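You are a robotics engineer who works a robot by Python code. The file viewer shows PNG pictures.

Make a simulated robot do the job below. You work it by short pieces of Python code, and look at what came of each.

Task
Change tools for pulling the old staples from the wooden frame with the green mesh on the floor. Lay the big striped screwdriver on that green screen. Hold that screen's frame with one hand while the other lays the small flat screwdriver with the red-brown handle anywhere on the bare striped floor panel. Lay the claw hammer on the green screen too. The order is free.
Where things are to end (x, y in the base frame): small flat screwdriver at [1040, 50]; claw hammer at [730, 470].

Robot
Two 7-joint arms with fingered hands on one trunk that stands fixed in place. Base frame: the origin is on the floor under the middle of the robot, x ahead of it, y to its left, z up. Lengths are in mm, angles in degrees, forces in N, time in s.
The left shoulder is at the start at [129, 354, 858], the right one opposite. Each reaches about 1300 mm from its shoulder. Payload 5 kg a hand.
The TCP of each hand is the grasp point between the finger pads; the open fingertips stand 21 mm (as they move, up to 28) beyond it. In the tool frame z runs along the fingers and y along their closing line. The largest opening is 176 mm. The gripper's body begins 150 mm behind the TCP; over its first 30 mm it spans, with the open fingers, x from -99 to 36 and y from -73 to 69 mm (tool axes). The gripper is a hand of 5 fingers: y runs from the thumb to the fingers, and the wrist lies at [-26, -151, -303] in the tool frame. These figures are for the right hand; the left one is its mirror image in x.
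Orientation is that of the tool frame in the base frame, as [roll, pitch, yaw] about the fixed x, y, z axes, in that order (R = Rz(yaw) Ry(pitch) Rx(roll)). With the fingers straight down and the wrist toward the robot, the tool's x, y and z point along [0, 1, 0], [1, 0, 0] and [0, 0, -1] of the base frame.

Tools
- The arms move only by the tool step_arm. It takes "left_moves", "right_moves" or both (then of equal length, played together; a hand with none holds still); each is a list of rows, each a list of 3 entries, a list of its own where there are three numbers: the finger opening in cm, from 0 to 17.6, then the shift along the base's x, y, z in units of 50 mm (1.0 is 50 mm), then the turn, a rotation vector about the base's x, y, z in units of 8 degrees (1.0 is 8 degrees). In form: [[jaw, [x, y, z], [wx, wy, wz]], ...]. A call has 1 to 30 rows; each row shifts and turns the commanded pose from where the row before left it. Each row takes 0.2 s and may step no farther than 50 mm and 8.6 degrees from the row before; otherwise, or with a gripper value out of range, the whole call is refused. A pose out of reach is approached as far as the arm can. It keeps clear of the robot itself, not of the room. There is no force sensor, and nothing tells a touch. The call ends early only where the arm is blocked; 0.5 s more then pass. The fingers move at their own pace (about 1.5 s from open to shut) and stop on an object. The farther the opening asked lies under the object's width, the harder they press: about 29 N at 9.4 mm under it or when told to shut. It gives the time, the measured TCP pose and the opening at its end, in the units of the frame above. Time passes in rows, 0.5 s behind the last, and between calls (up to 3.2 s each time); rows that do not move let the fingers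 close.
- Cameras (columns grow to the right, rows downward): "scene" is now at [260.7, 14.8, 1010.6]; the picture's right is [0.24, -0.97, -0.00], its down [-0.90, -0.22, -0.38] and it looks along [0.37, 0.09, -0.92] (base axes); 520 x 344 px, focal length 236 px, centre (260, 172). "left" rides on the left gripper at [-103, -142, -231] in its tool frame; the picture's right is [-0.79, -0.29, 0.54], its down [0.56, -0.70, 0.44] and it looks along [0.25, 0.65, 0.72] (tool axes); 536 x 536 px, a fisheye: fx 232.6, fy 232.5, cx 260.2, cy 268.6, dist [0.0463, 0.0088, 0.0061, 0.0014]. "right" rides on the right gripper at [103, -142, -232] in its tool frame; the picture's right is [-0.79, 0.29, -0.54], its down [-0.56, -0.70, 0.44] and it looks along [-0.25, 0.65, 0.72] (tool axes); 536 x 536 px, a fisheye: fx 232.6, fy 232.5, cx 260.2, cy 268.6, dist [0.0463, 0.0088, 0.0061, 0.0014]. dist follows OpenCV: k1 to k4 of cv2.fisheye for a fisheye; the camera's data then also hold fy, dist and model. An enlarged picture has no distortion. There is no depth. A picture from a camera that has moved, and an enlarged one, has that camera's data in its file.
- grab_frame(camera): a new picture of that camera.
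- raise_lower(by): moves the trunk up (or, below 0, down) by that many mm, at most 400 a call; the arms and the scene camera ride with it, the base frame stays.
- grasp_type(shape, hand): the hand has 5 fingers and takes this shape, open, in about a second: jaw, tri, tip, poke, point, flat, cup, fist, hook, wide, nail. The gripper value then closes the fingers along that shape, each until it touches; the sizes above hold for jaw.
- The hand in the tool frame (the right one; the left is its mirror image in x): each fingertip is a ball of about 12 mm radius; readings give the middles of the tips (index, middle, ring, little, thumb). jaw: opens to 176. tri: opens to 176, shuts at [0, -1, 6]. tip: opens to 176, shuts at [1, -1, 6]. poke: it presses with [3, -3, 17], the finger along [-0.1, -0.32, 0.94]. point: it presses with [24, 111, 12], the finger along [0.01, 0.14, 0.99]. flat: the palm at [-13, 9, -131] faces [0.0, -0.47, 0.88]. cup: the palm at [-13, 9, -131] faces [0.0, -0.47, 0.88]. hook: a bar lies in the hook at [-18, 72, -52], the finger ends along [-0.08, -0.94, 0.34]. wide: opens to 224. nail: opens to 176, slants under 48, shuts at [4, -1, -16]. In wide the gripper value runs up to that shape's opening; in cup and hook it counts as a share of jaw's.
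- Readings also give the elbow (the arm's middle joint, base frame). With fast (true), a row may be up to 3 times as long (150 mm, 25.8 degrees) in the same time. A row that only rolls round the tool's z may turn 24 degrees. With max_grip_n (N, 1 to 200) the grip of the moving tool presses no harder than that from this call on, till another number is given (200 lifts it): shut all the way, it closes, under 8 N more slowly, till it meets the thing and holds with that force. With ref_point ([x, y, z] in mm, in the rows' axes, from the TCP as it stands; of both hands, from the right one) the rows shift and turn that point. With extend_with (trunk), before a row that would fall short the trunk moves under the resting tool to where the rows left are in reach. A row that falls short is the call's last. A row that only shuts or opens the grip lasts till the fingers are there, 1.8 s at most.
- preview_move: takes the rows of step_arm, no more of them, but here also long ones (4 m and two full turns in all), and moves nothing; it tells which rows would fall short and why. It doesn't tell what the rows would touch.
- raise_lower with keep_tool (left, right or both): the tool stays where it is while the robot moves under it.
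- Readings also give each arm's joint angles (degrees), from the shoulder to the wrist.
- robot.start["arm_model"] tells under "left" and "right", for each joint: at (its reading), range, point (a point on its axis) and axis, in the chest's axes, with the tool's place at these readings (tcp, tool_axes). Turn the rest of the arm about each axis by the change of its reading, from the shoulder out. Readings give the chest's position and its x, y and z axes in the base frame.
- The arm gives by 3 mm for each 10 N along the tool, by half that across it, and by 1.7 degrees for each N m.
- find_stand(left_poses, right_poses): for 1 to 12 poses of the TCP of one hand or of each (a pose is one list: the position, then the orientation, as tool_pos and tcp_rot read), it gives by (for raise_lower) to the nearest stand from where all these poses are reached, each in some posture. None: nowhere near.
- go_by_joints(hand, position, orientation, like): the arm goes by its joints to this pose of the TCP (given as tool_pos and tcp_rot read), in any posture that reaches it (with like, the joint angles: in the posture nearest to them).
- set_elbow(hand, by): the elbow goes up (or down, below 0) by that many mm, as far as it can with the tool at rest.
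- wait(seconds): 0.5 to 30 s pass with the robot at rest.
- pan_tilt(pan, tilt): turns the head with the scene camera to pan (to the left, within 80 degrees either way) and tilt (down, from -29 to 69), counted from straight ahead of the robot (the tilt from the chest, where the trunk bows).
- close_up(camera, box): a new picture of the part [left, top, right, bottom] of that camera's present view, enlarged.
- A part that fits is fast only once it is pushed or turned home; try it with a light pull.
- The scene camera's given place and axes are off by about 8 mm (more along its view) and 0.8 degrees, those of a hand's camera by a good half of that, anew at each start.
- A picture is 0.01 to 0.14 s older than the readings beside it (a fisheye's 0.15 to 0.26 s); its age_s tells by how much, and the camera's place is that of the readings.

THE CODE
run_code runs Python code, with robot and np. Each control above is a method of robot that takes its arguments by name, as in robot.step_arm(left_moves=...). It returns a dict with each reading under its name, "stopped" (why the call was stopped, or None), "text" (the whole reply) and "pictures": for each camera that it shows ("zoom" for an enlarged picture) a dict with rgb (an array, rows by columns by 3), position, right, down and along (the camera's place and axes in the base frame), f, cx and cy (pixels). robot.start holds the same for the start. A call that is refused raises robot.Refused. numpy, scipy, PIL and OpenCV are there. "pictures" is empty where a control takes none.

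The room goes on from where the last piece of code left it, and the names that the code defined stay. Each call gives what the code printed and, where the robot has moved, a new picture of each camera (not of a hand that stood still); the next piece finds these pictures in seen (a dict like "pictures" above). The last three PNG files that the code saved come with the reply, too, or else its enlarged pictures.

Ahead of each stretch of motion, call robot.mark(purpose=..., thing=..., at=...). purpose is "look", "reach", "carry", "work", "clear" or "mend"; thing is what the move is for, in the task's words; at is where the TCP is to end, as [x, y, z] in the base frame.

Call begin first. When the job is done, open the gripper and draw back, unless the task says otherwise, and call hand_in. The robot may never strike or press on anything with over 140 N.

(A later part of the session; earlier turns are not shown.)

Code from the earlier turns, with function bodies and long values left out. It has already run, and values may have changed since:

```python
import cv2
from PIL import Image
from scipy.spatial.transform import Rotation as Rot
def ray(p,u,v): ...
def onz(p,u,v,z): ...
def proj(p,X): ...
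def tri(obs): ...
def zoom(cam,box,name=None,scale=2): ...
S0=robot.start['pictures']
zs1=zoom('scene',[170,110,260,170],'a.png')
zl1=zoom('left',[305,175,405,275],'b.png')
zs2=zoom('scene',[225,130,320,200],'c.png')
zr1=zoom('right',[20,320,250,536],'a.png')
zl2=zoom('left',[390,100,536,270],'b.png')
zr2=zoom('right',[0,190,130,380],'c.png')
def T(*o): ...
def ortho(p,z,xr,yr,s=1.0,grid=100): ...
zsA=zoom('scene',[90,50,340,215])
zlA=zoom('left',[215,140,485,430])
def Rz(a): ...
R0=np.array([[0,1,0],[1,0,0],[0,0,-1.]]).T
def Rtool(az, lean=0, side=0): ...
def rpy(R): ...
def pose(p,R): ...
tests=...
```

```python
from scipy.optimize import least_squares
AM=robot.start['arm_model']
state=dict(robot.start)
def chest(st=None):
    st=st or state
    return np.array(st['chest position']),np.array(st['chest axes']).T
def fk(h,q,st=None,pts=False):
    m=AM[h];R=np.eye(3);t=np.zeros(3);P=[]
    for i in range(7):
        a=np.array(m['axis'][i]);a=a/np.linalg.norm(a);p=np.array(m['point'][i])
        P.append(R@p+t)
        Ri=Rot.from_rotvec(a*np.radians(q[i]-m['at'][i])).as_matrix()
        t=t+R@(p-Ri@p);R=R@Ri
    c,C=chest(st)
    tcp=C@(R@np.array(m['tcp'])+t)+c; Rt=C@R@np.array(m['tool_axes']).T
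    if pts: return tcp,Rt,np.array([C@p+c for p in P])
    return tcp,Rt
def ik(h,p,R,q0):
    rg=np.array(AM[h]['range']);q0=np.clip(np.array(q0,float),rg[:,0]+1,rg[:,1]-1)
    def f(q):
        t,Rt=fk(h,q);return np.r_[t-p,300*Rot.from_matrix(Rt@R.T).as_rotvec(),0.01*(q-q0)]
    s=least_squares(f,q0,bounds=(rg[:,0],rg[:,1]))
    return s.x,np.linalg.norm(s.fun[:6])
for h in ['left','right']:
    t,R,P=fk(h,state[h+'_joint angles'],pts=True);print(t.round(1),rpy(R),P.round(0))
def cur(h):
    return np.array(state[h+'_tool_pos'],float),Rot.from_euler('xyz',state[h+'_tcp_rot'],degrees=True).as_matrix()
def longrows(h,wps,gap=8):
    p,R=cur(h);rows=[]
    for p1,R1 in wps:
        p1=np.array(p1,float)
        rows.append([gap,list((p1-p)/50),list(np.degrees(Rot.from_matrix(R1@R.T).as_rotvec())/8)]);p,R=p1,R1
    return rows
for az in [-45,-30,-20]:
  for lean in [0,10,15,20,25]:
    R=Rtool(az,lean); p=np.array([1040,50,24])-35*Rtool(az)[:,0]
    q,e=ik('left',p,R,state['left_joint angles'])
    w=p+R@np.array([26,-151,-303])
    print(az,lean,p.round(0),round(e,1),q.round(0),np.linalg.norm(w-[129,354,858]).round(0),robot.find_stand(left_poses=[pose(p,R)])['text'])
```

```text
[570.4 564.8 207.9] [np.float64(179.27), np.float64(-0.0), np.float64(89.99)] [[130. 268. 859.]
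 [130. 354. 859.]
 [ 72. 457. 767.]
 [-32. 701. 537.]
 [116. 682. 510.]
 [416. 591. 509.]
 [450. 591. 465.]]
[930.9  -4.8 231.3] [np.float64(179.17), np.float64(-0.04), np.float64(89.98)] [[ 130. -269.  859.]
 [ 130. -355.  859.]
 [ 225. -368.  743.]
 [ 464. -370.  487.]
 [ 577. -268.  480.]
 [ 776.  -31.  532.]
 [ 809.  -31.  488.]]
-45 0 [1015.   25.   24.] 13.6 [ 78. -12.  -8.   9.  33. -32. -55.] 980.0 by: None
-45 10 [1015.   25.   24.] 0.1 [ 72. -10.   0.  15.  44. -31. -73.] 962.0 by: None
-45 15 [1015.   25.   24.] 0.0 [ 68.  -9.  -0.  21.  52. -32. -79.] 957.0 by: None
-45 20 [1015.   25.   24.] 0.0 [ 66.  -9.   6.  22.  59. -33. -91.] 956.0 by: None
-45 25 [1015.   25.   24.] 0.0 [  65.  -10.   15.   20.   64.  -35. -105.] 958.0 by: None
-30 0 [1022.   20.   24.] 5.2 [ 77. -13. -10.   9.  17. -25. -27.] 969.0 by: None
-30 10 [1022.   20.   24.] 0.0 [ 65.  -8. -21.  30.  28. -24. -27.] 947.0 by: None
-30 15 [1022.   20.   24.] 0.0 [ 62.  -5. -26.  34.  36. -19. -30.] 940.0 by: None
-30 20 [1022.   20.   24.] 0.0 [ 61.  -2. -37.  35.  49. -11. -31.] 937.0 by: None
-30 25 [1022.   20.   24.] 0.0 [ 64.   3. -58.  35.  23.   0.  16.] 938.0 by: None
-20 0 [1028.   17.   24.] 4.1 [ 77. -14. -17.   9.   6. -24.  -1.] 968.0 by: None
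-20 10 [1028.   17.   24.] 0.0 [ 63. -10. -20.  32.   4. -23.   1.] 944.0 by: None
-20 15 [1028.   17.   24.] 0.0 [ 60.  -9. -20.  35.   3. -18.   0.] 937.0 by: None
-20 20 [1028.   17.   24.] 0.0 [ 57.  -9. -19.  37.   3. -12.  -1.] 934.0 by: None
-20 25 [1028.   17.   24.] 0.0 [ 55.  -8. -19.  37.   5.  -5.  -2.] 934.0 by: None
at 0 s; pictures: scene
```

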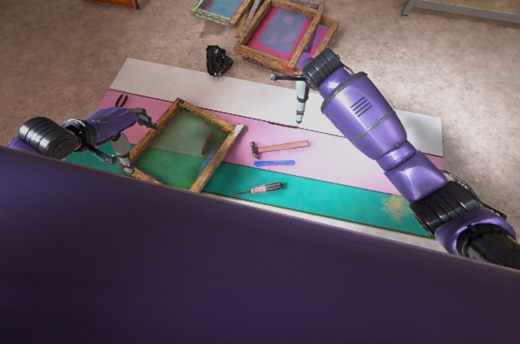

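```python
for az,lean in [(-30,0),(-30,15),(-20,20),(-45,15)]:
    R=Rtool(az,lean); p=np.array([1040,50,24])-35*Rtool(az)[:,0]
    rows=longrows('left',[([720,396,150],Rtool(-90)),(p+[-100,60,100],R),(p,R)])
    rr=longrows('right',[([600,-200,200],Rtool(20)),([600,-200,200],Rtool(20)),([600,-200,200],Rtool(20))])
    r=robot.preview_move(left_moves=rows,right_moves=rr);print(az,lean,r['text'],'\n')
```

```text
-30 0 left hand would fall short: row 3 (row 3: the arm is stretched; short by 5.0 mm and 0.0 degrees; no clear posture reaches the last pose from here; with extend_with the robot looks for a place from which the rows are in reach)
left fingertips at the last pose, as now bent (base frame): [[1103.0, -39.0, 19.0], [1118.0, -13.0, 18.0], [1133.0, 11.0, 25.0], [1144.0, 36.0, 57.0], [934.0, 70.0, 21.0]]
right fingertips at the last pose, as now bent (base frame): [[690.0, -155.0, 196.0], [700.0, -183.0, 195.0], [711.0, -210.0, 202.0], [718.0, -236.0, 234.0], [505.0, -234.0, 198.0]] 

-30 15 every row is in reach
left fingertips at the last pose, as now bent (base frame): [[1102.0, -38.0, 45.0], [1117.0, -13.0, 44.0], [1130.0, 13.0, 51.0], [1134.0, 42.0, 81.0], [938.0, 68.0, -5.0]]
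right fingertips at the last pose, as now bent (base frame): [[690.0, -155.0, 196.0], [700.0, -183.0, 195.0], [711.0, -210.0, 202.0], [718.0, -236.0, 234.0], [505.0, -234.0, 198.0]] 

-20 20 every row is in reach
left fingertips at the last pose, as now bent (base frame): [[1114.0, -26.0, 53.0], [1125.0, 2.0, 52.0], [1133.0, 30.0, 59.0], [1129.0, 60.0, 88.0], [940.0, 49.0, -13.0]]
right fingertips at the last pose, as now bent (base frame): [[690.0, -155.0, 196.0], [700.0, -183.0, 195.0], [711.0, -210.0, 202.0], [718.0, -236.0, 234.0], [505.0, -234.0, 198.0]] 

-45 15 every row is in reach
left fingertips at the last pose, as now bent (base frame): [[1076.0, -51.0, 45.0], [1098.0, -30.0, 44.0], [1118.0, -9.0, 51.0], [1129.0, 18.0, 81.0], [946.0, 94.0, -5.0]]
right fingertips at the last pose, as now bent (base frame): [[690.0, -155.0, 196.0], [700.0, -183.0, 195.0], [711.0, -210.0, 202.0], [718.0, -236.0, 234.0], [505.0, -234.0, 198.0]]
at 0 s; pictures: scene
```

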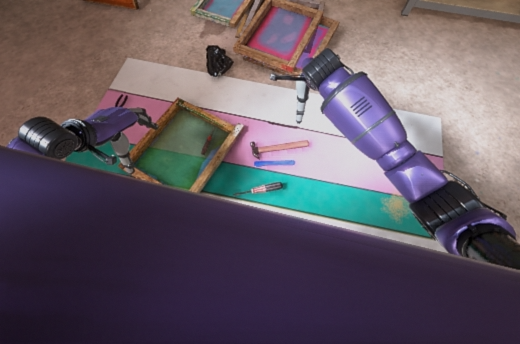

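```python
print('big butt',onz(zs2,621/2,540/2,21).round(1),'collar',onz(zs2,316/2,600/2,19).round(1),'tip',onz(zs2,134/2,639/2,15).round(1))
print('width',np.linalg.norm(onz(zs2,540/2,516/2,21)-onz(zs2,553/2,590/2,21)))
print('small w',np.linalg.norm(onz(zs1,365/2,470/2,15)-onz(zs1,415/2,487/2,15)))
print('hammer w',np.linalg.norm(onz(zs2,450/2,160/2,15)-onz(zs2,457/2,217/2,15)))
def prev(Lw,Rw):
    r=robot.preview_move(left_moves=longrows('left',Lw,5),right_moves=longrows('right',Rw,6));return r['text']
Lh=([770,600,190],Rtool(-90))
for az,lean,side,pp in [(26,0,0,[600,465,30]),(26,8,0,[600,465,30]),(26,0,12,[600,465,30]),(26,6,12,[600,465,30]),(26,10,12,[600,465,30]),(35,6,12,[615,465,30])]:
    R=Rtool(az,lean,side);w=pp+R@np.array([-26,-151,-303])
    Rw=[([595,55,130],Rtool(26,0,side)),([595,55,30],Rtool(26,0,side)),([595,55,120],Rtool(26,0,side)),(np.array(pp)+[0,0,90],R),(pp,R)]
    print(az,lean,side,w.round(0),np.linalg.norm(w-[129,-354,858]).round(0),prev([Lh]*5,Rw).split('\n')[0])
```

```text
big butt [618.8   1.2  21. ] collar [559.7 128.1  19. ] tip [524.2 203.   15. ]
width 35.480137627571885
small w 22.776689200880973
hammer w 31.165849441470314
26 0 0 [476. 375. 333.] 963.0 right hand would fall short: row 4, 5 (row 4: the arm would meet the robot's body; short by 62.0 mm and 0.0 degrees; no clear posture reaches the last pose from here; with extend_with the robot looks for a place from which the rows are in reach)
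26 8 0 [439. 358. 309.] 951.0 right hand would fall short: row 4, 5 (row 4: the arm would meet the robot's body; short by 54.0 mm and 1.0 degrees; no clear posture reaches the last pose from here; with extend_with the robot looks for a place from which the rows are in reach)
26 0 12 [503. 319. 321.] 939.0 right hand would fall short: row 4, 5 (row 4: the arm would meet the robot's body; short by 12.0 mm and 0.0 degrees; no clear posture reaches the last pose from here; with extend_with the robot looks for a place from which the rows are in reach)
26 6 12 [476. 306. 304.] 930.0 right hand would fall short: row 5 (row 5: the arm would meet the robot's body; short by 67.0 mm and 0.0 degrees; no clear posture reaches the last pose from here; with extend_with the robot looks for a place from which the rows are in reach)
26 10 12 [460. 298. 290.] 926.0 right hand would fall short: row 5 (row 5: the arm would meet the robot's body; short by 56.0 mm and 0.0 degrees; no clear posture reaches the last pose from here; with extend_with the robot looks for a place from which the rows are in reach)
35 6 12 [518. 289. 304.] 934.0 right hand would fall short: row 5 (row 5: the arm would meet the robot's body; short by 52.0 mm and 0.0 degrees; no clear posture reaches the last pose from here; with extend_with the robot looks for a place from which the rows are in reach)
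at 0 s; pictures: scene
```

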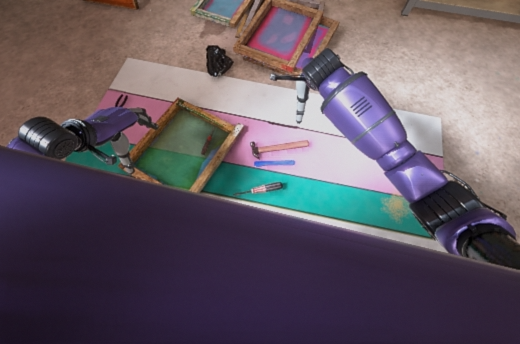

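```python
import time
def short(t):
    s=t.split('\n')[0]
    return 'OK' if s.startswith('every') else s[:150]
Lh=([770,640,190],Rtool(-90))
t0=time.time()
for pp in [[600,465,30],[610,430,30],[600,410,30]]:
  for az,lean,side in [(26,0,12),(26,0,20),(45,0,0),(45,0,12),(45,-8,15),(60,0,0),(60,0,12),(74,0,0),(74,0,12)]:
    R=Rtool(az,lean,side);w=pp+R@np.array([-26,-151,-303])
    Rw=[([595,55,130],Rtool(26,0,side)),([595,55,30],Rtool(26,0,side)),([595,55,120],Rtool(26,0,side)),(np.array(pp)+[0,0,90],R),(pp,R)]
    print(pp,az,lean,side,w.round(0),np.linalg.norm(w-[129,-354,858]).round(0),short(prev([Lh]*5,Rw)))
print(time.time()-t0)
Ra=([700,-450,200],Rtool(0))
for az,lean,side in [(25,0,0),(25,0,-12),(25,-10,0),(25,0,-20),(25,10,-12)]:
    R=Rtool(az,lean,side)
    print('L big',az,lean,side,short(prev([([600,400,200],Rtool(0)),([590,60,130],R),([590,60,30],R)],[Ra]*3)))
```

```text
[600, 465, 30] 26 0 12 [503. 319. 321.] 939.0 right hand would fall short: row 4, 5 (row 4: the arm would meet the robot's body; short by 12.0 mm and 0.0 degrees; no clear posture reaches the last
[600, 465, 30] 26 0 20 [520. 284. 306.] 930.0 right hand would fall short: row 5 (row 5: the arm would meet the robot's body; short by 34.0 mm and 0.0 degrees; no clear posture reaches the last po
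[600, 465, 30] 45 0 0 [512. 340. 333.] 950.0 right hand would fall short: row 4, 5 (row 4: the arm would meet the robot's body; short by 30.0 mm and 1.0 degrees; no clear posture reaches the last
[600, 465, 30] 45 0 12 [556. 296. 321.] 945.0 right hand would fall short: row 5 (row 5: the arm would meet the robot's body; short by 67.0 mm and 0.0 degrees; no clear posture reaches the last po
[600, 465, 30] 45 -8 15 [596. 314. 334.] 969.0 right hand would fall short: row 4, 5 (row 4: joint 2 at its end (1 is at the shoulder); short by 14.0 mm and 1.0 degrees; no clear posture reaches th
[600, 465, 30] 60 0 0 [547. 321. 333.] 952.0 right hand would fall short: row 4, 5 (row 4: the arm would meet the robot's body; short by 14.0 mm and 1.0 degrees; no clear posture reaches the last
[600, 465, 30] 60 0 12 [601. 290. 321.] 962.0 right hand would fall short: row 5 (row 5: joint 2 at its end (1 is at the shoulder); short by 80.0 mm and 0.0 degrees; no clear posture reaches the l
[600, 465, 30] 74 0 0 [583. 313. 333.] 963.0 right hand would fall short: row 4, 5 (row 4: joint 2 at its end (1 is at the shoulder); short by 10.0 mm and 1.0 degrees; no clear posture reaches th
[600, 465, 30] 74 0 12 [643. 295. 321.] 987.0 right hand would fall short: row 4, 5 (row 4: joint 2 at its end (1 is at the shoulder); short by 16.0 mm and 2.0 degrees; no clear posture reaches th
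[610, 430, 30] 26 0 12 [513. 284. 321.] 918.0 right hand would fall short: row 5 (row 5: the arm would meet the robot's body; short by 22.0 mm and 0.0 degrees; no clear posture reaches the last po
[610, 430, 30] 26 0 20 [530. 249. 306.] 911.0 OK
[610, 430, 30] 45 0 0 [522. 305. 333.] 929.0 right hand would fall short: row 5 (row 5: the arm would meet the robot's body; short by 67.0 mm and 0.0 degrees; no clear posture reaches the last po
[610, 430, 30] 45 0 12 [566. 261. 321.] 926.0 OK
[610, 430, 30] 45 -8 15 [606. 279. 334.] 950.0 right hand would fall short: row 5 (row 5: joint 2 at its end (1 is at the shoulder); short by 44.0 mm and 0.0 degrees; no clear posture reaches the l
[610, 430, 30] 60 0 0 [557. 286. 333.] 932.0 right hand would fall short: row 5 (row 5: the arm would meet the robot's body; short by 33.0 mm and 0.0 degrees; no clear posture reaches the last po
[610, 430, 30] 60 0 12 [611. 255. 321.] 944.0 right hand would fall short: row 5 (row 5: joint 2 at its end (1 is at the shoulder); short by 11.0 mm and 0.0 degrees; no clear posture reaches the l
[610, 430, 30] 74 0 0 [593. 278. 333.] 944.0 right hand would fall short: row 5 (row 5: joint 2 at its end (1 is at the shoulder); short by 33.0 mm and 0.0 degrees; no clear posture reaches the l
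[610, 430, 30] 74 0 12 [653. 260. 321.] 970.0 right hand would fall short: row 5 (row 5: joint 2 at its end (1 is at the shoulder); short by 65.0 mm and 0.0 degrees; no clear posture reaches the l
[600, 410, 30] 26 0 12 [503. 264. 321.] 900.0 OK
[600, 410, 30] 26 0 20 [520. 229. 306.] 893.0 OK
[600, 410, 30] 45 0 0 [512. 285. 333.] 911.0 OK
[600, 410, 30] 45 0 12 [556. 241. 321.] 908.0 OK
[600, 410, 30] 45 -8 15 [596. 259. 334.] 932.0 OK
[600, 410, 30] 60 0 0 [547. 266. 333.] 914.0 OK
[600, 410, 30] 60 0 12 [601. 235. 321.] 926.0 OK
[600, 410, 30] 74 0 0 [583. 258. 333.] 925.0 OK
[600, 410, 30] 74 0 12 [643. 240. 321.] 952.0 right hand would fall short: row 5 (row 5: joint 2 at its end (1 is at the shoulder); short by 14.0 mm and 0.0 degrees; no clear posture reaches the l
45.90609812736511
L big 25 0 0 left hand would fall short: row 3 (row 3: the arm would meet the robot's body; short by 26.0 mm and 0.0 degrees; another posture of the arm reaches th
L big 25 0 -12 left hand would fall short: row 3 (row 3: the arm would meet the robot's body; short by 38.0 mm and 0.0 degrees; another posture of the arm reaches th
L big 25 -10 0 OK
L big 25 0 -20 left hand would fall short: row 3 (row 3: the arm would meet the robot's body; short by 38.0 mm and 0.0 degrees; the last pose is in reach with the tr
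L big 25 10 -12 left hand would fall short: row 3 (row 3: the arm would meet the robot's body; short by 51.0 mm and 0.0 degrees; no clear posture reaches the last pos
at 0 s; pictures: scene
```

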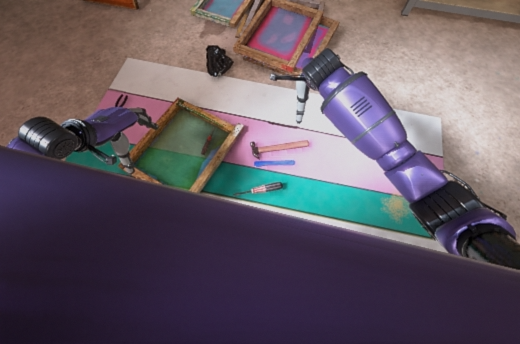

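```python
def prevs(L,Rr):
    r=robot.preview_move(left_moves=longrows('left',L,5),right_moves=longrows('right',Rr,6));return r['text'].split('\n')[0]
railc=lambda x:np.array([x,390-(x-416)*0.285])
for xr in [500,540]:
  for lean in [0,8]:
    Rr=Rtool(74,lean);g=np.r_[railc(xr),36]
    Rpl=Rtool(-30,8);pl=np.array([1022,20,26.])
    L=[([700,450,150],Rtool(-80)),([722,396,120],Rtool(-90)),([722,396,26],Rtool(-90)),([722,396,110],Rtool(-90)),([880,220,130],Rtool(-60,4)),(pl+[0,0,60],Rpl),(pl,Rpl),(pl+[-40,30,120],Rpl)]
    Rw=[(g+[60,-90,130],Rtool(60)),(g+[0,0,80],Rr)]+[(g,Rr)]*6
    print(xr,lean,prevs(L,Rw))
```

```text
500 0 right hand would fall short: row 3, 4, 5, 6, 7, 8 (row 3: the arm would meet the robot's body; short by 8.0 mm and 0.0 degrees; no clear posture reaches the last pose from here; it does with the tool turned by [4.0, 14.0, 0.0] degrees about the base axes; with extend_with the robot looks for a place from which the rows are in reach)
500 8 right hand would fall short: row 3, 4, 5, 6, 7, 8 (row 3: the arm would meet the robot's body; short by 30.0 mm and 0.0 degrees; no clear posture reaches the last pose from here; it does with the tool turned by [-14.0, 4.0, 0.0] degrees about the base axes; with extend_with the robot looks for a place from which the rows are in reach)
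540 0 every row is in reach
540 8 every row is in reach
at 0 s; pictures: scene
```

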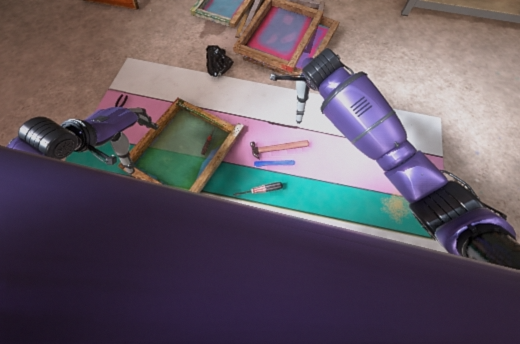

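```python
# deliberately crossing poses (preview only)
print(prevs([([700,350,150],Rtool(0)),([700,200,150],Rtool(0))],[([700,100,150],Rtool(0)),([700,200,150],Rtool(0))]))
Rr=Rtool(74);
for xr in [520,530]:
    g=np.r_[railc(xr),38]
    Rpl=Rtool(-30,6);pl=np.array([1026,26,26.])
    L=[([700,480,170],Rtool(-70)),([735,396,120],Rtool(-90)),([735,396,26],Rtool(-90)),([735,396,110],Rtool(-90)),([880,220,130],Rtool(-60,4)),(pl+[0,0,60],Rpl),(pl,Rpl),(pl+[-20,30,120],Rpl)]
    Rw=[(g+[60,-90,130],Rtool(60)),(g+[0,0,80],Rr)]+[(g,Rr)]*6
    print(xr,prevs(L,Rw))
Lw=(pl+[-20,30,120],Rpl)
g=np.r_[railc(535),38]
for pp,az,side in [([640,400,30],66,0),([635,410,30],58,0),([635,410,30],58,6),([630,420,30],50,8)]:
    R=Rtool(az,0,side);Rp=Rtool(25,0,side);pp=np.array(pp,float)
    Rw=[(g+[60,-90,130],Rtool(60)),(g+[0,0,80],Rr),(g+[0,0,80],Rr),([592,58,110],Rp),([592,58,30],Rp),([592,58,110],Rp),(pp+[0,0,70],R),(pp,R),(pp+[0,0,90],R),([650,-200,220],Rtool(20))]
    L=[([735,396,150],Rtool(-90)),([880,220,130],Rtool(-60,4))]+[Lw]*8
    print(pp,az,side,prevs(L,Rw))
Ra=([650,-300,220],Rtool(20))
L=[([735,396,150],Rtool(-90)),Lw,([778,111,110],Rtool(23)),([778,111,26],Rtool(23)),([778,111,110],Rtool(23)),([708,521,110],Rtool(23)),([708,521,26],Rtool(23)),([690,560,200],Rtool(10))]
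print(prevs(L,[Ra]*8))
```

```text
left hand would fall short: row 2 (row 2: the arm would meet the other arm; short by 78.0 mm and 0.0 degrees; another posture of the arm reaches the last pose; with extend_with the robot looks for a place from which the rows are in reach)
520 every row is in reach
530 every row is in reach
[640. 400.  30.] 66 0 right hand would fall short: row 7, 8, 9, 10 (row 7: the arm would meet the other arm; short by 39.0 mm and 5.0 degrees; another posture of the arm reaches the last pose; with extend_with the robot looks for a place from which the rows are in reach)
[635. 410.  30.] 58 0 right hand would fall short: row 7, 8, 9, 10 (row 7: the arm would meet the other arm; short by 45.0 mm and 4.0 degrees; another posture of the arm reaches the last pose; with extend_with the robot looks for a place from which the rows are in reach)
[635. 410.  30.] 58 6 right hand would fall short: row 7, 8, 9, 10 (row 7: the arm would meet the other arm; short by 34.0 mm and 3.0 degrees; another posture of the arm reaches the last pose; with extend_with the robot looks for a place from which the rows are in reach)
[630. 420.  30.] 50 8 right hand would fall short: row 7, 8, 9, 10 (row 7: the arm would meet the other arm; short by 32.0 mm and 2.0 degrees; another posture of the arm reaches the last pose; with extend_with the robot looks for a place from which the rows are in reach)
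every row is in reach
at 0 s; pictures: scene
```

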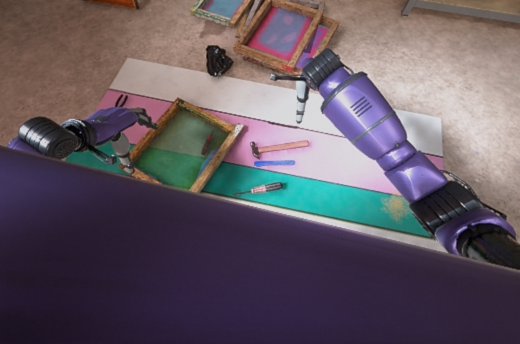

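```python
from scipy.spatial.transform import Slerp
CMD={h:list(cur(h))+[17.6] for h in ['left','right']}
def upd(r):
    for k,v in r.items():
        if k not in('pictures','text'): state[k]=v
    return r
def dense(start,wps,blend=60):
    # wps: (p,R,gap_cm); corners rounded
    P=[np.array(start[0],float)]+[np.array(w[0],float) for w in wps]
    Rs=[start[1]]+[w[1] for w in wps];G=[start[2]]+[w[2] for w in wps]
    V=[np.r_[p,Rot.from_matrix(R@Rs[0].T).as_rotvec(),g] for p,R,g in zip(P,Rs,G)]
    out=[V[0]]
    for i in range(1,len(V)):
        if i<len(V)-1:
            l0=max(np.linalg.norm(P[i]-P[i-1]),1e-6);l1=max(np.linalg.norm(P[i+1]-P[i]),1e-6)
            b=blend[i-1] if hasattr(blend,'__len__') else blend
            a=V[i]+(V[i-1]-V[i])*min(0.5,b/l0);c=V[i]+(V[i+1]-V[i])*min(0.5,b/l1)
            s=out[-1]
            out+=[s+(a-s)*t for t in np.linspace(0,1,40)[1:]]
            out+=[(1-t)**2*a+2*t*(1-t)*V[i]+t*t*c for t in np.linspace(0,1,40)[1:]]
        else:
            s=out[-1];out+=[s+(V[i]-s)*t for t in np.linspace(0,1,40)[1:]]
    out=np.array(out);d=np.diff(out,axis=0)
    ds=np.maximum(np.linalg.norm(d[:,:3],axis=1),np.degrees(np.linalg.norm(d[:,3:6],axis=1))*5.8)+1e-6
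    return out,np.r_[0,np.cumsum(ds)],Rs[0]
def prof(n,vmax,a0,a1): 
    i=np.arange(n);return np.minimum(vmax,np.minimum(a0*(i+0.7),a1*(n-i-0.4)))
def nrows(L,vmax,a0,a1):
    n=1
    while prof(n,vmax,a0,a1).sum()<L:n+=1
    return n
def sample(h,wps,n=None,vmax=44,a0=16,a1=12,blend=60,start=None):
    o,s,Rb=dense(start or CMD[h],wps,blend)
    n=max(n or 0,nrows(s[-1],vmax,a0,a1))
    v=prof(n,vmax,a0,a1);ss=np.cumsum(v)/v.sum()*s[-1]
    X=np.stack([np.interp(ss,s,o[:,k]) for k in range(7)],1)
    return [(x[:3],Rot.from_rotvec(x[3:6]).as_matrix()@Rb,float(x[6])) for x in X]
def torows(h,seq):
    p,R,_=CMD[h];rows=[]
    for p1,R1,g in seq:
        rows.append([round(float(g),2),[float(x) for x in (p1-p)/50],[float(x) for x in np.degrees(Rot.from_matrix(R1@R.T).as_rotvec())/8]]);p,R=p1,R1
    return rows
def pad(h,seq,n,front=0):
    seq=[tuple(CMD[h])]*front+list(seq)
    return seq+[seq[-1]]*(n-len(seq))
def play(L=None,R=None,dry=False,check=True,**kw):
    a={}
    n=max(len(x) for x in (L,R) if x)
    if L: L=pad('left',L,n);a['left_moves']=torows('left',L)
    if R: R=pad('right',R,n);a['right_moves']=torows('right',R)
    if check or dry:
        t=robot.preview_move(**a)['text']
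        if dry: print(n,'rows;',t);return
        if not t.startswith('every'): print('NOT RUN:',t);return
    r=upd(robot.step_arm(**a,**kw))
    if L: CMD['left']=list(L[-1])
    if R: CMD['right']=list(R[-1])
    print(n,'rows; stopped:',r['stopped'],'clock',r['clock'])
    for h in ['left','right']:
        p,Rm=cur(h)
        print(h,p,state[h+'_tcp_rot'],'err',(p-CMD[h][0]).round(1),np.degrees(Rot.from_matrix(Rm@CMD[h][1].T).as_rotvec()).round(1),'gap',state[h+'_finger_gap'],'elbow',state[h+'_elbow'])
        print('   tips',(np.array(state[h+'_fingertips'])@Rm.T+p).round(0).tolist())
    return r
robot.mark(purpose='reach',thing='small flat screwdriver (left hand) and the frame of the green screen (right hand)',at=[735,396,26])
r=upd(robot.grasp_type(shape='tri',hand='left'));print(r['text'])
```

```text
clock: 0.9
left_tool_pos: [572.4, 565.1, 199.3]
left_tcp_rot: [-180.0, -0.1, 90.0]
left_finger_gap: 173.7
left_shape: tri
left_fingertips: [[-15.3, 98.8, 5.8], [14.0, 100.0, 7.1], [43.9, -13.1, -89.4], [64.3, -16.1, -99.5], [-0.5, -100.5, 5.0]]
left_joint angles: [-6.5, 43.3, 9.9, 125.0, 28.7, -54.2, 21.1]
left_elbow: [-36.2, 699.6, 534.0]
right_tool_pos: [931.6, -5.1, 215.9]
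right_tcp_rot: [-179.9, 0.0, 89.9]
right_finger_gap: 175.7
right_shape: jaw
right_fingertips: [[11.2, 100.7, 6.3], [-18.4, 99.8, 6.6], [-48.6, 100.8, -0.4], [-74.6, 97.9, -32.0], [0.2, -101.4, 3.2]]
right_joint angles: [65.4, 5.1, -52.6, 78.0, 4.5, -75.0, 51.5]
right_elbow: [462.3, -370.4, 484.3]
trunk travel left (down, up): [-25.0, 776.0]
chest position: [124.9, -0.3, 865.6]
chest axes: [[0.8922, -0.0004, -0.4516], [0.0004, 1.0, -0.0001], [0.4516, -0.0001, 0.8922]]
head pan, tilt: [13.7, 66.8]
at 1 s; pictures: scene
```

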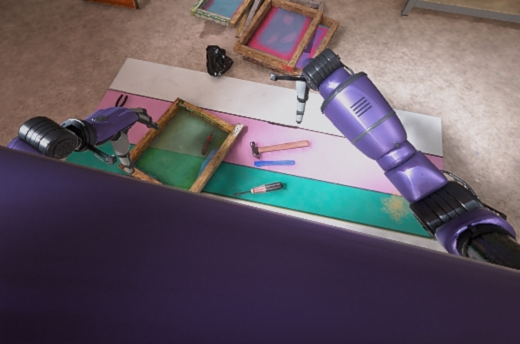

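```python
CMD['left']=[np.array([572.3,565.0,199.3]),Rtool(0),17.6]
CMD['right']=[np.array([932.,-5.,216.]),Rtool(0),17.6]
g=np.r_[railc(528),115]
Rq=sample('right',[(g+[50,-50,45],Rtool(66),8.5),(g,Rtool(74.1),7.0)],blend=70)
Lq=sample('left',[([733,396,115],Rtool(-92),5.0)],n=len(Rq))
Rq=sample('right',[(g+[50,-50,45],Rtool(66),8.5),(g,Rtool(74.1),7.0)],blend=70,n=len(Lq))
robot.mark(purpose='reach',thing='frame of the green screen (right hand), small flat screwdriver (left hand)',at=[528,358,38])
r=play(Lq,Rq)
```

```text
16 rows; stopped: None clock 5.4
left [733.6 396.8 115. ] [180.0, 0.0, -2.0] err [0.6 0.8 0. ] [-0.  0. -0.] gap 51.0 elbow [322.4, 665.0, 519.0]
   tips [[717.0, 360.0, 109.0], [748.0, 359.0, 108.0], [777.0, 408.0, 212.0], [798.0, 409.0, 223.0], [734.0, 435.0, 110.0]]
right [527.2 358.3 118.2] [179.8, -0.1, 163.9] err [-0.8  0.2  3.2] [ 0.2  0.  -0.2] gap 70.7 elbow [457.5, -247.9, 496.6]
   tips [[530.0, 404.0, 112.0], [559.0, 399.0, 111.0], [588.0, 392.0, 118.0], [614.0, 387.0, 139.0], [513.0, 311.0, 113.0]]
at 5 s; pictures: scene, right, left
```

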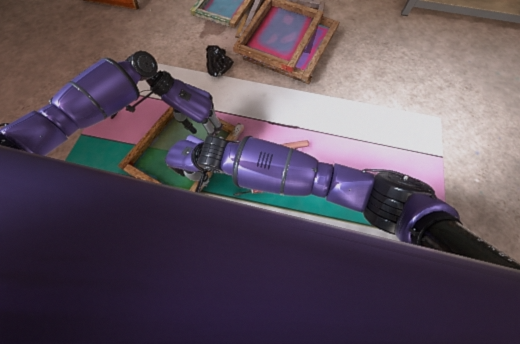

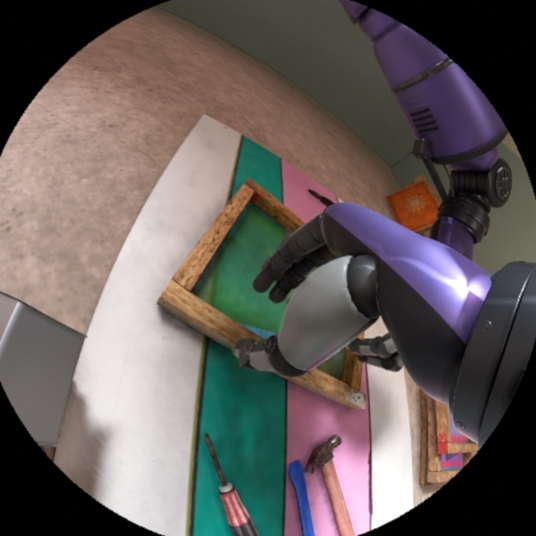

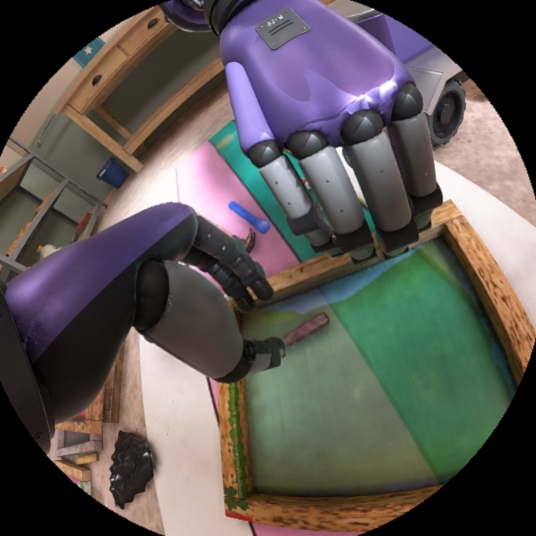

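```python
S1=dict(seen)
zl3=zoom('left',[240,270,360,390],'a.png')
zr3=zoom('right',[140,250,270,380],'b.png')
zr4=zoom('right',[270,350,400,480],'c.png')
```

```text
at 5 s; pictures: a.png, b.png, c.png
```

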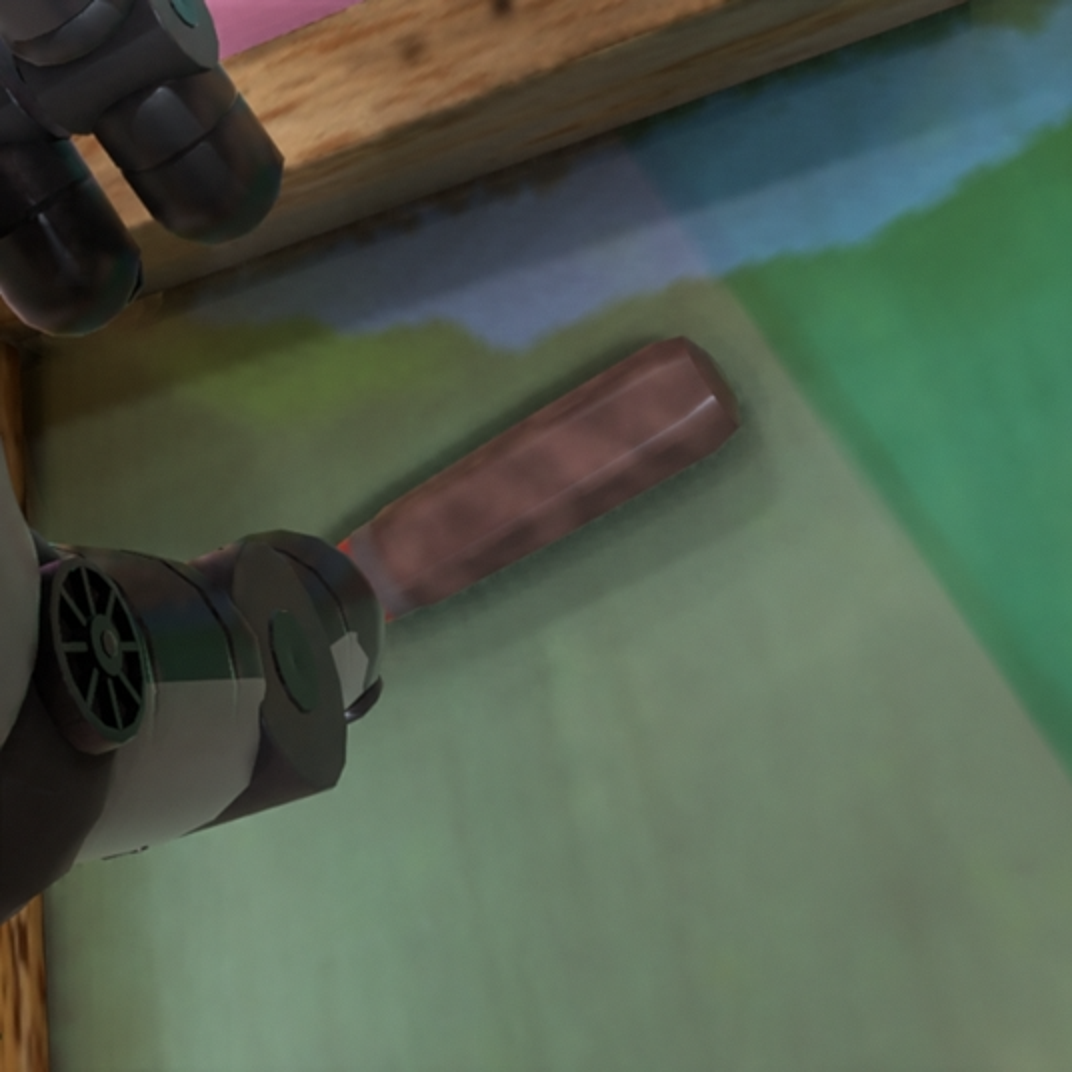

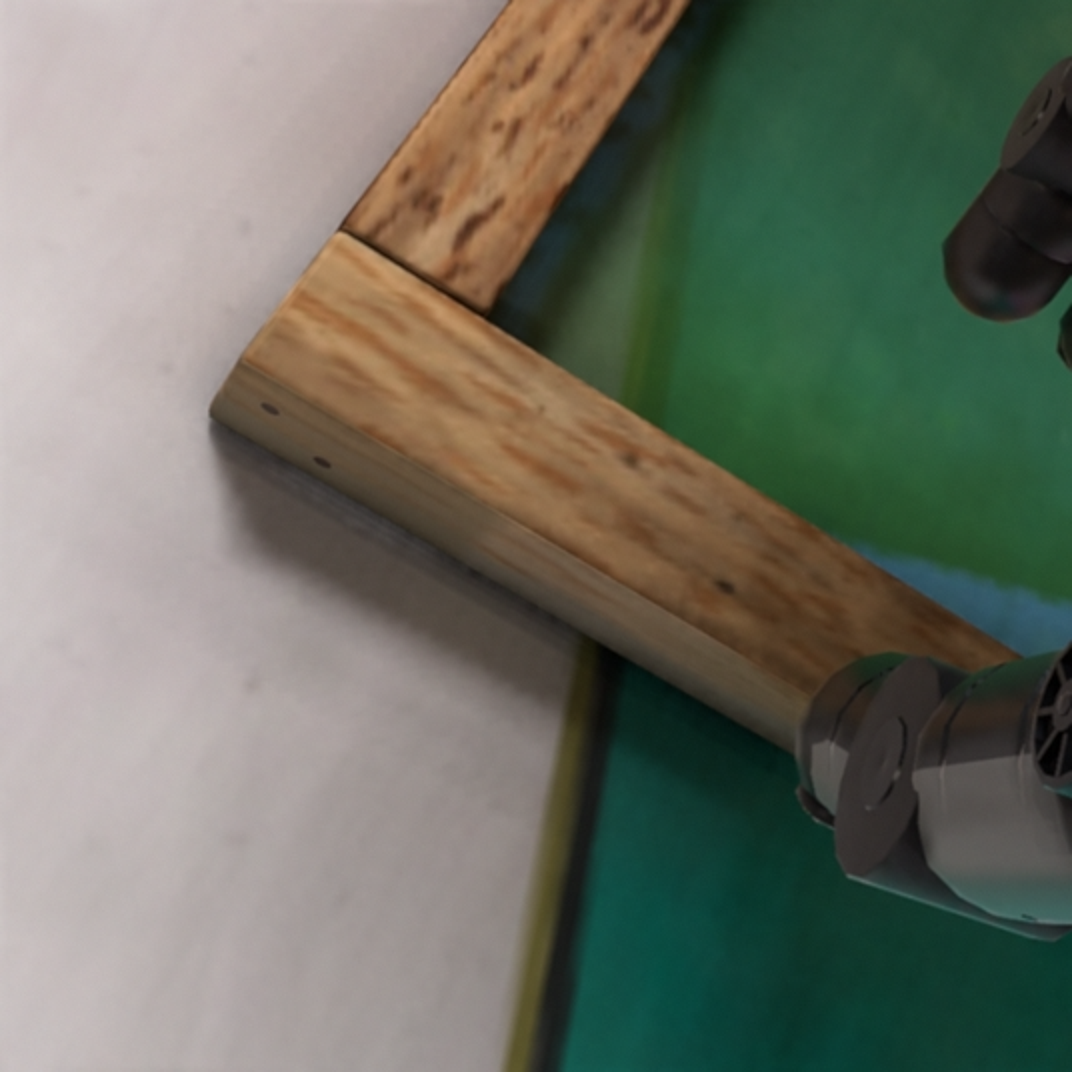

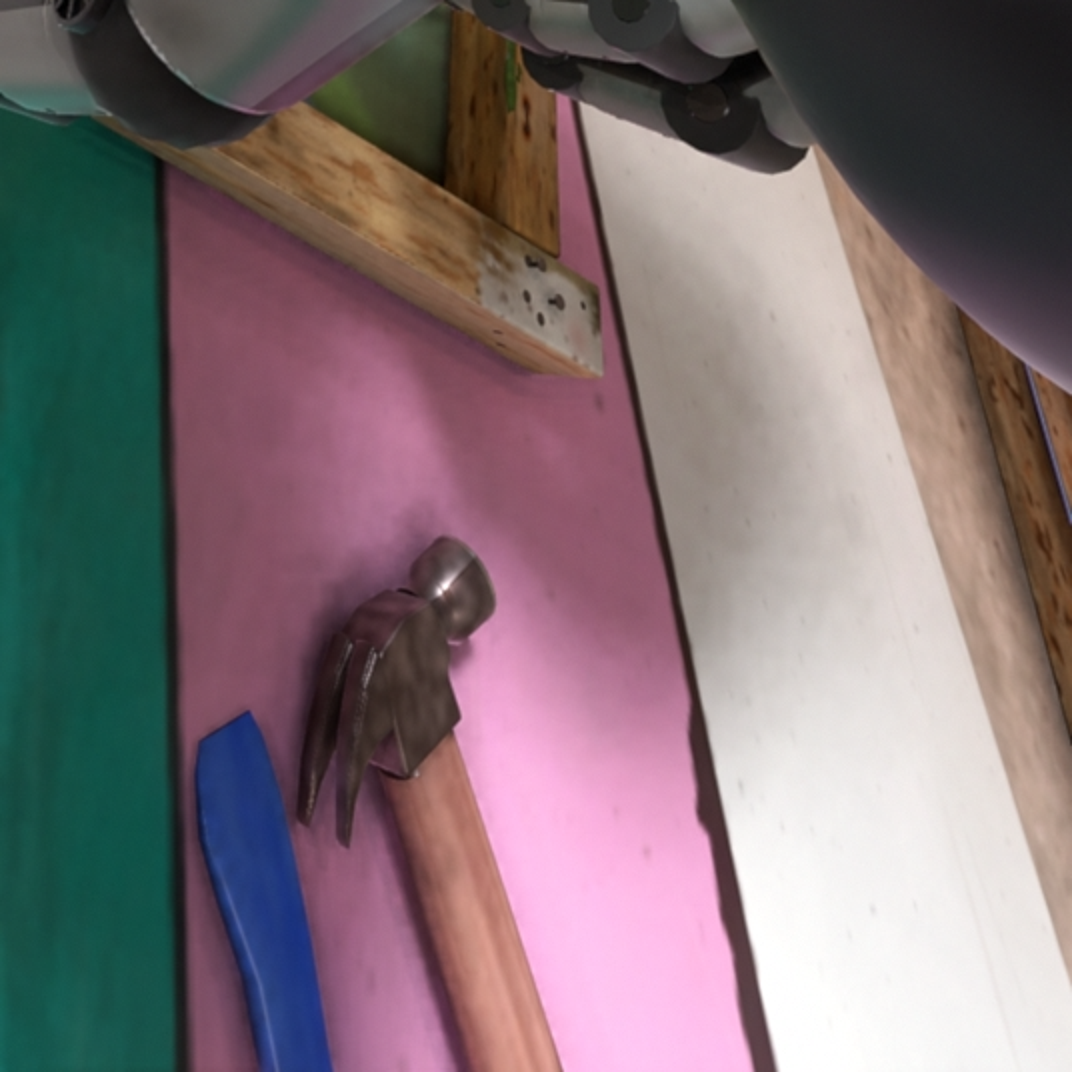

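```python
Image.fromarray(zlA['rgb']).resize((1072,1072),Image.BICUBIC).save('a.png')
zl4=zoom('left',[350,170,536,400],'b.png')
zr5=zoom('right',[180,100,320,240],'c.png')
```

```text
at 5 s; pictures: a.png, b.png, c.png
```

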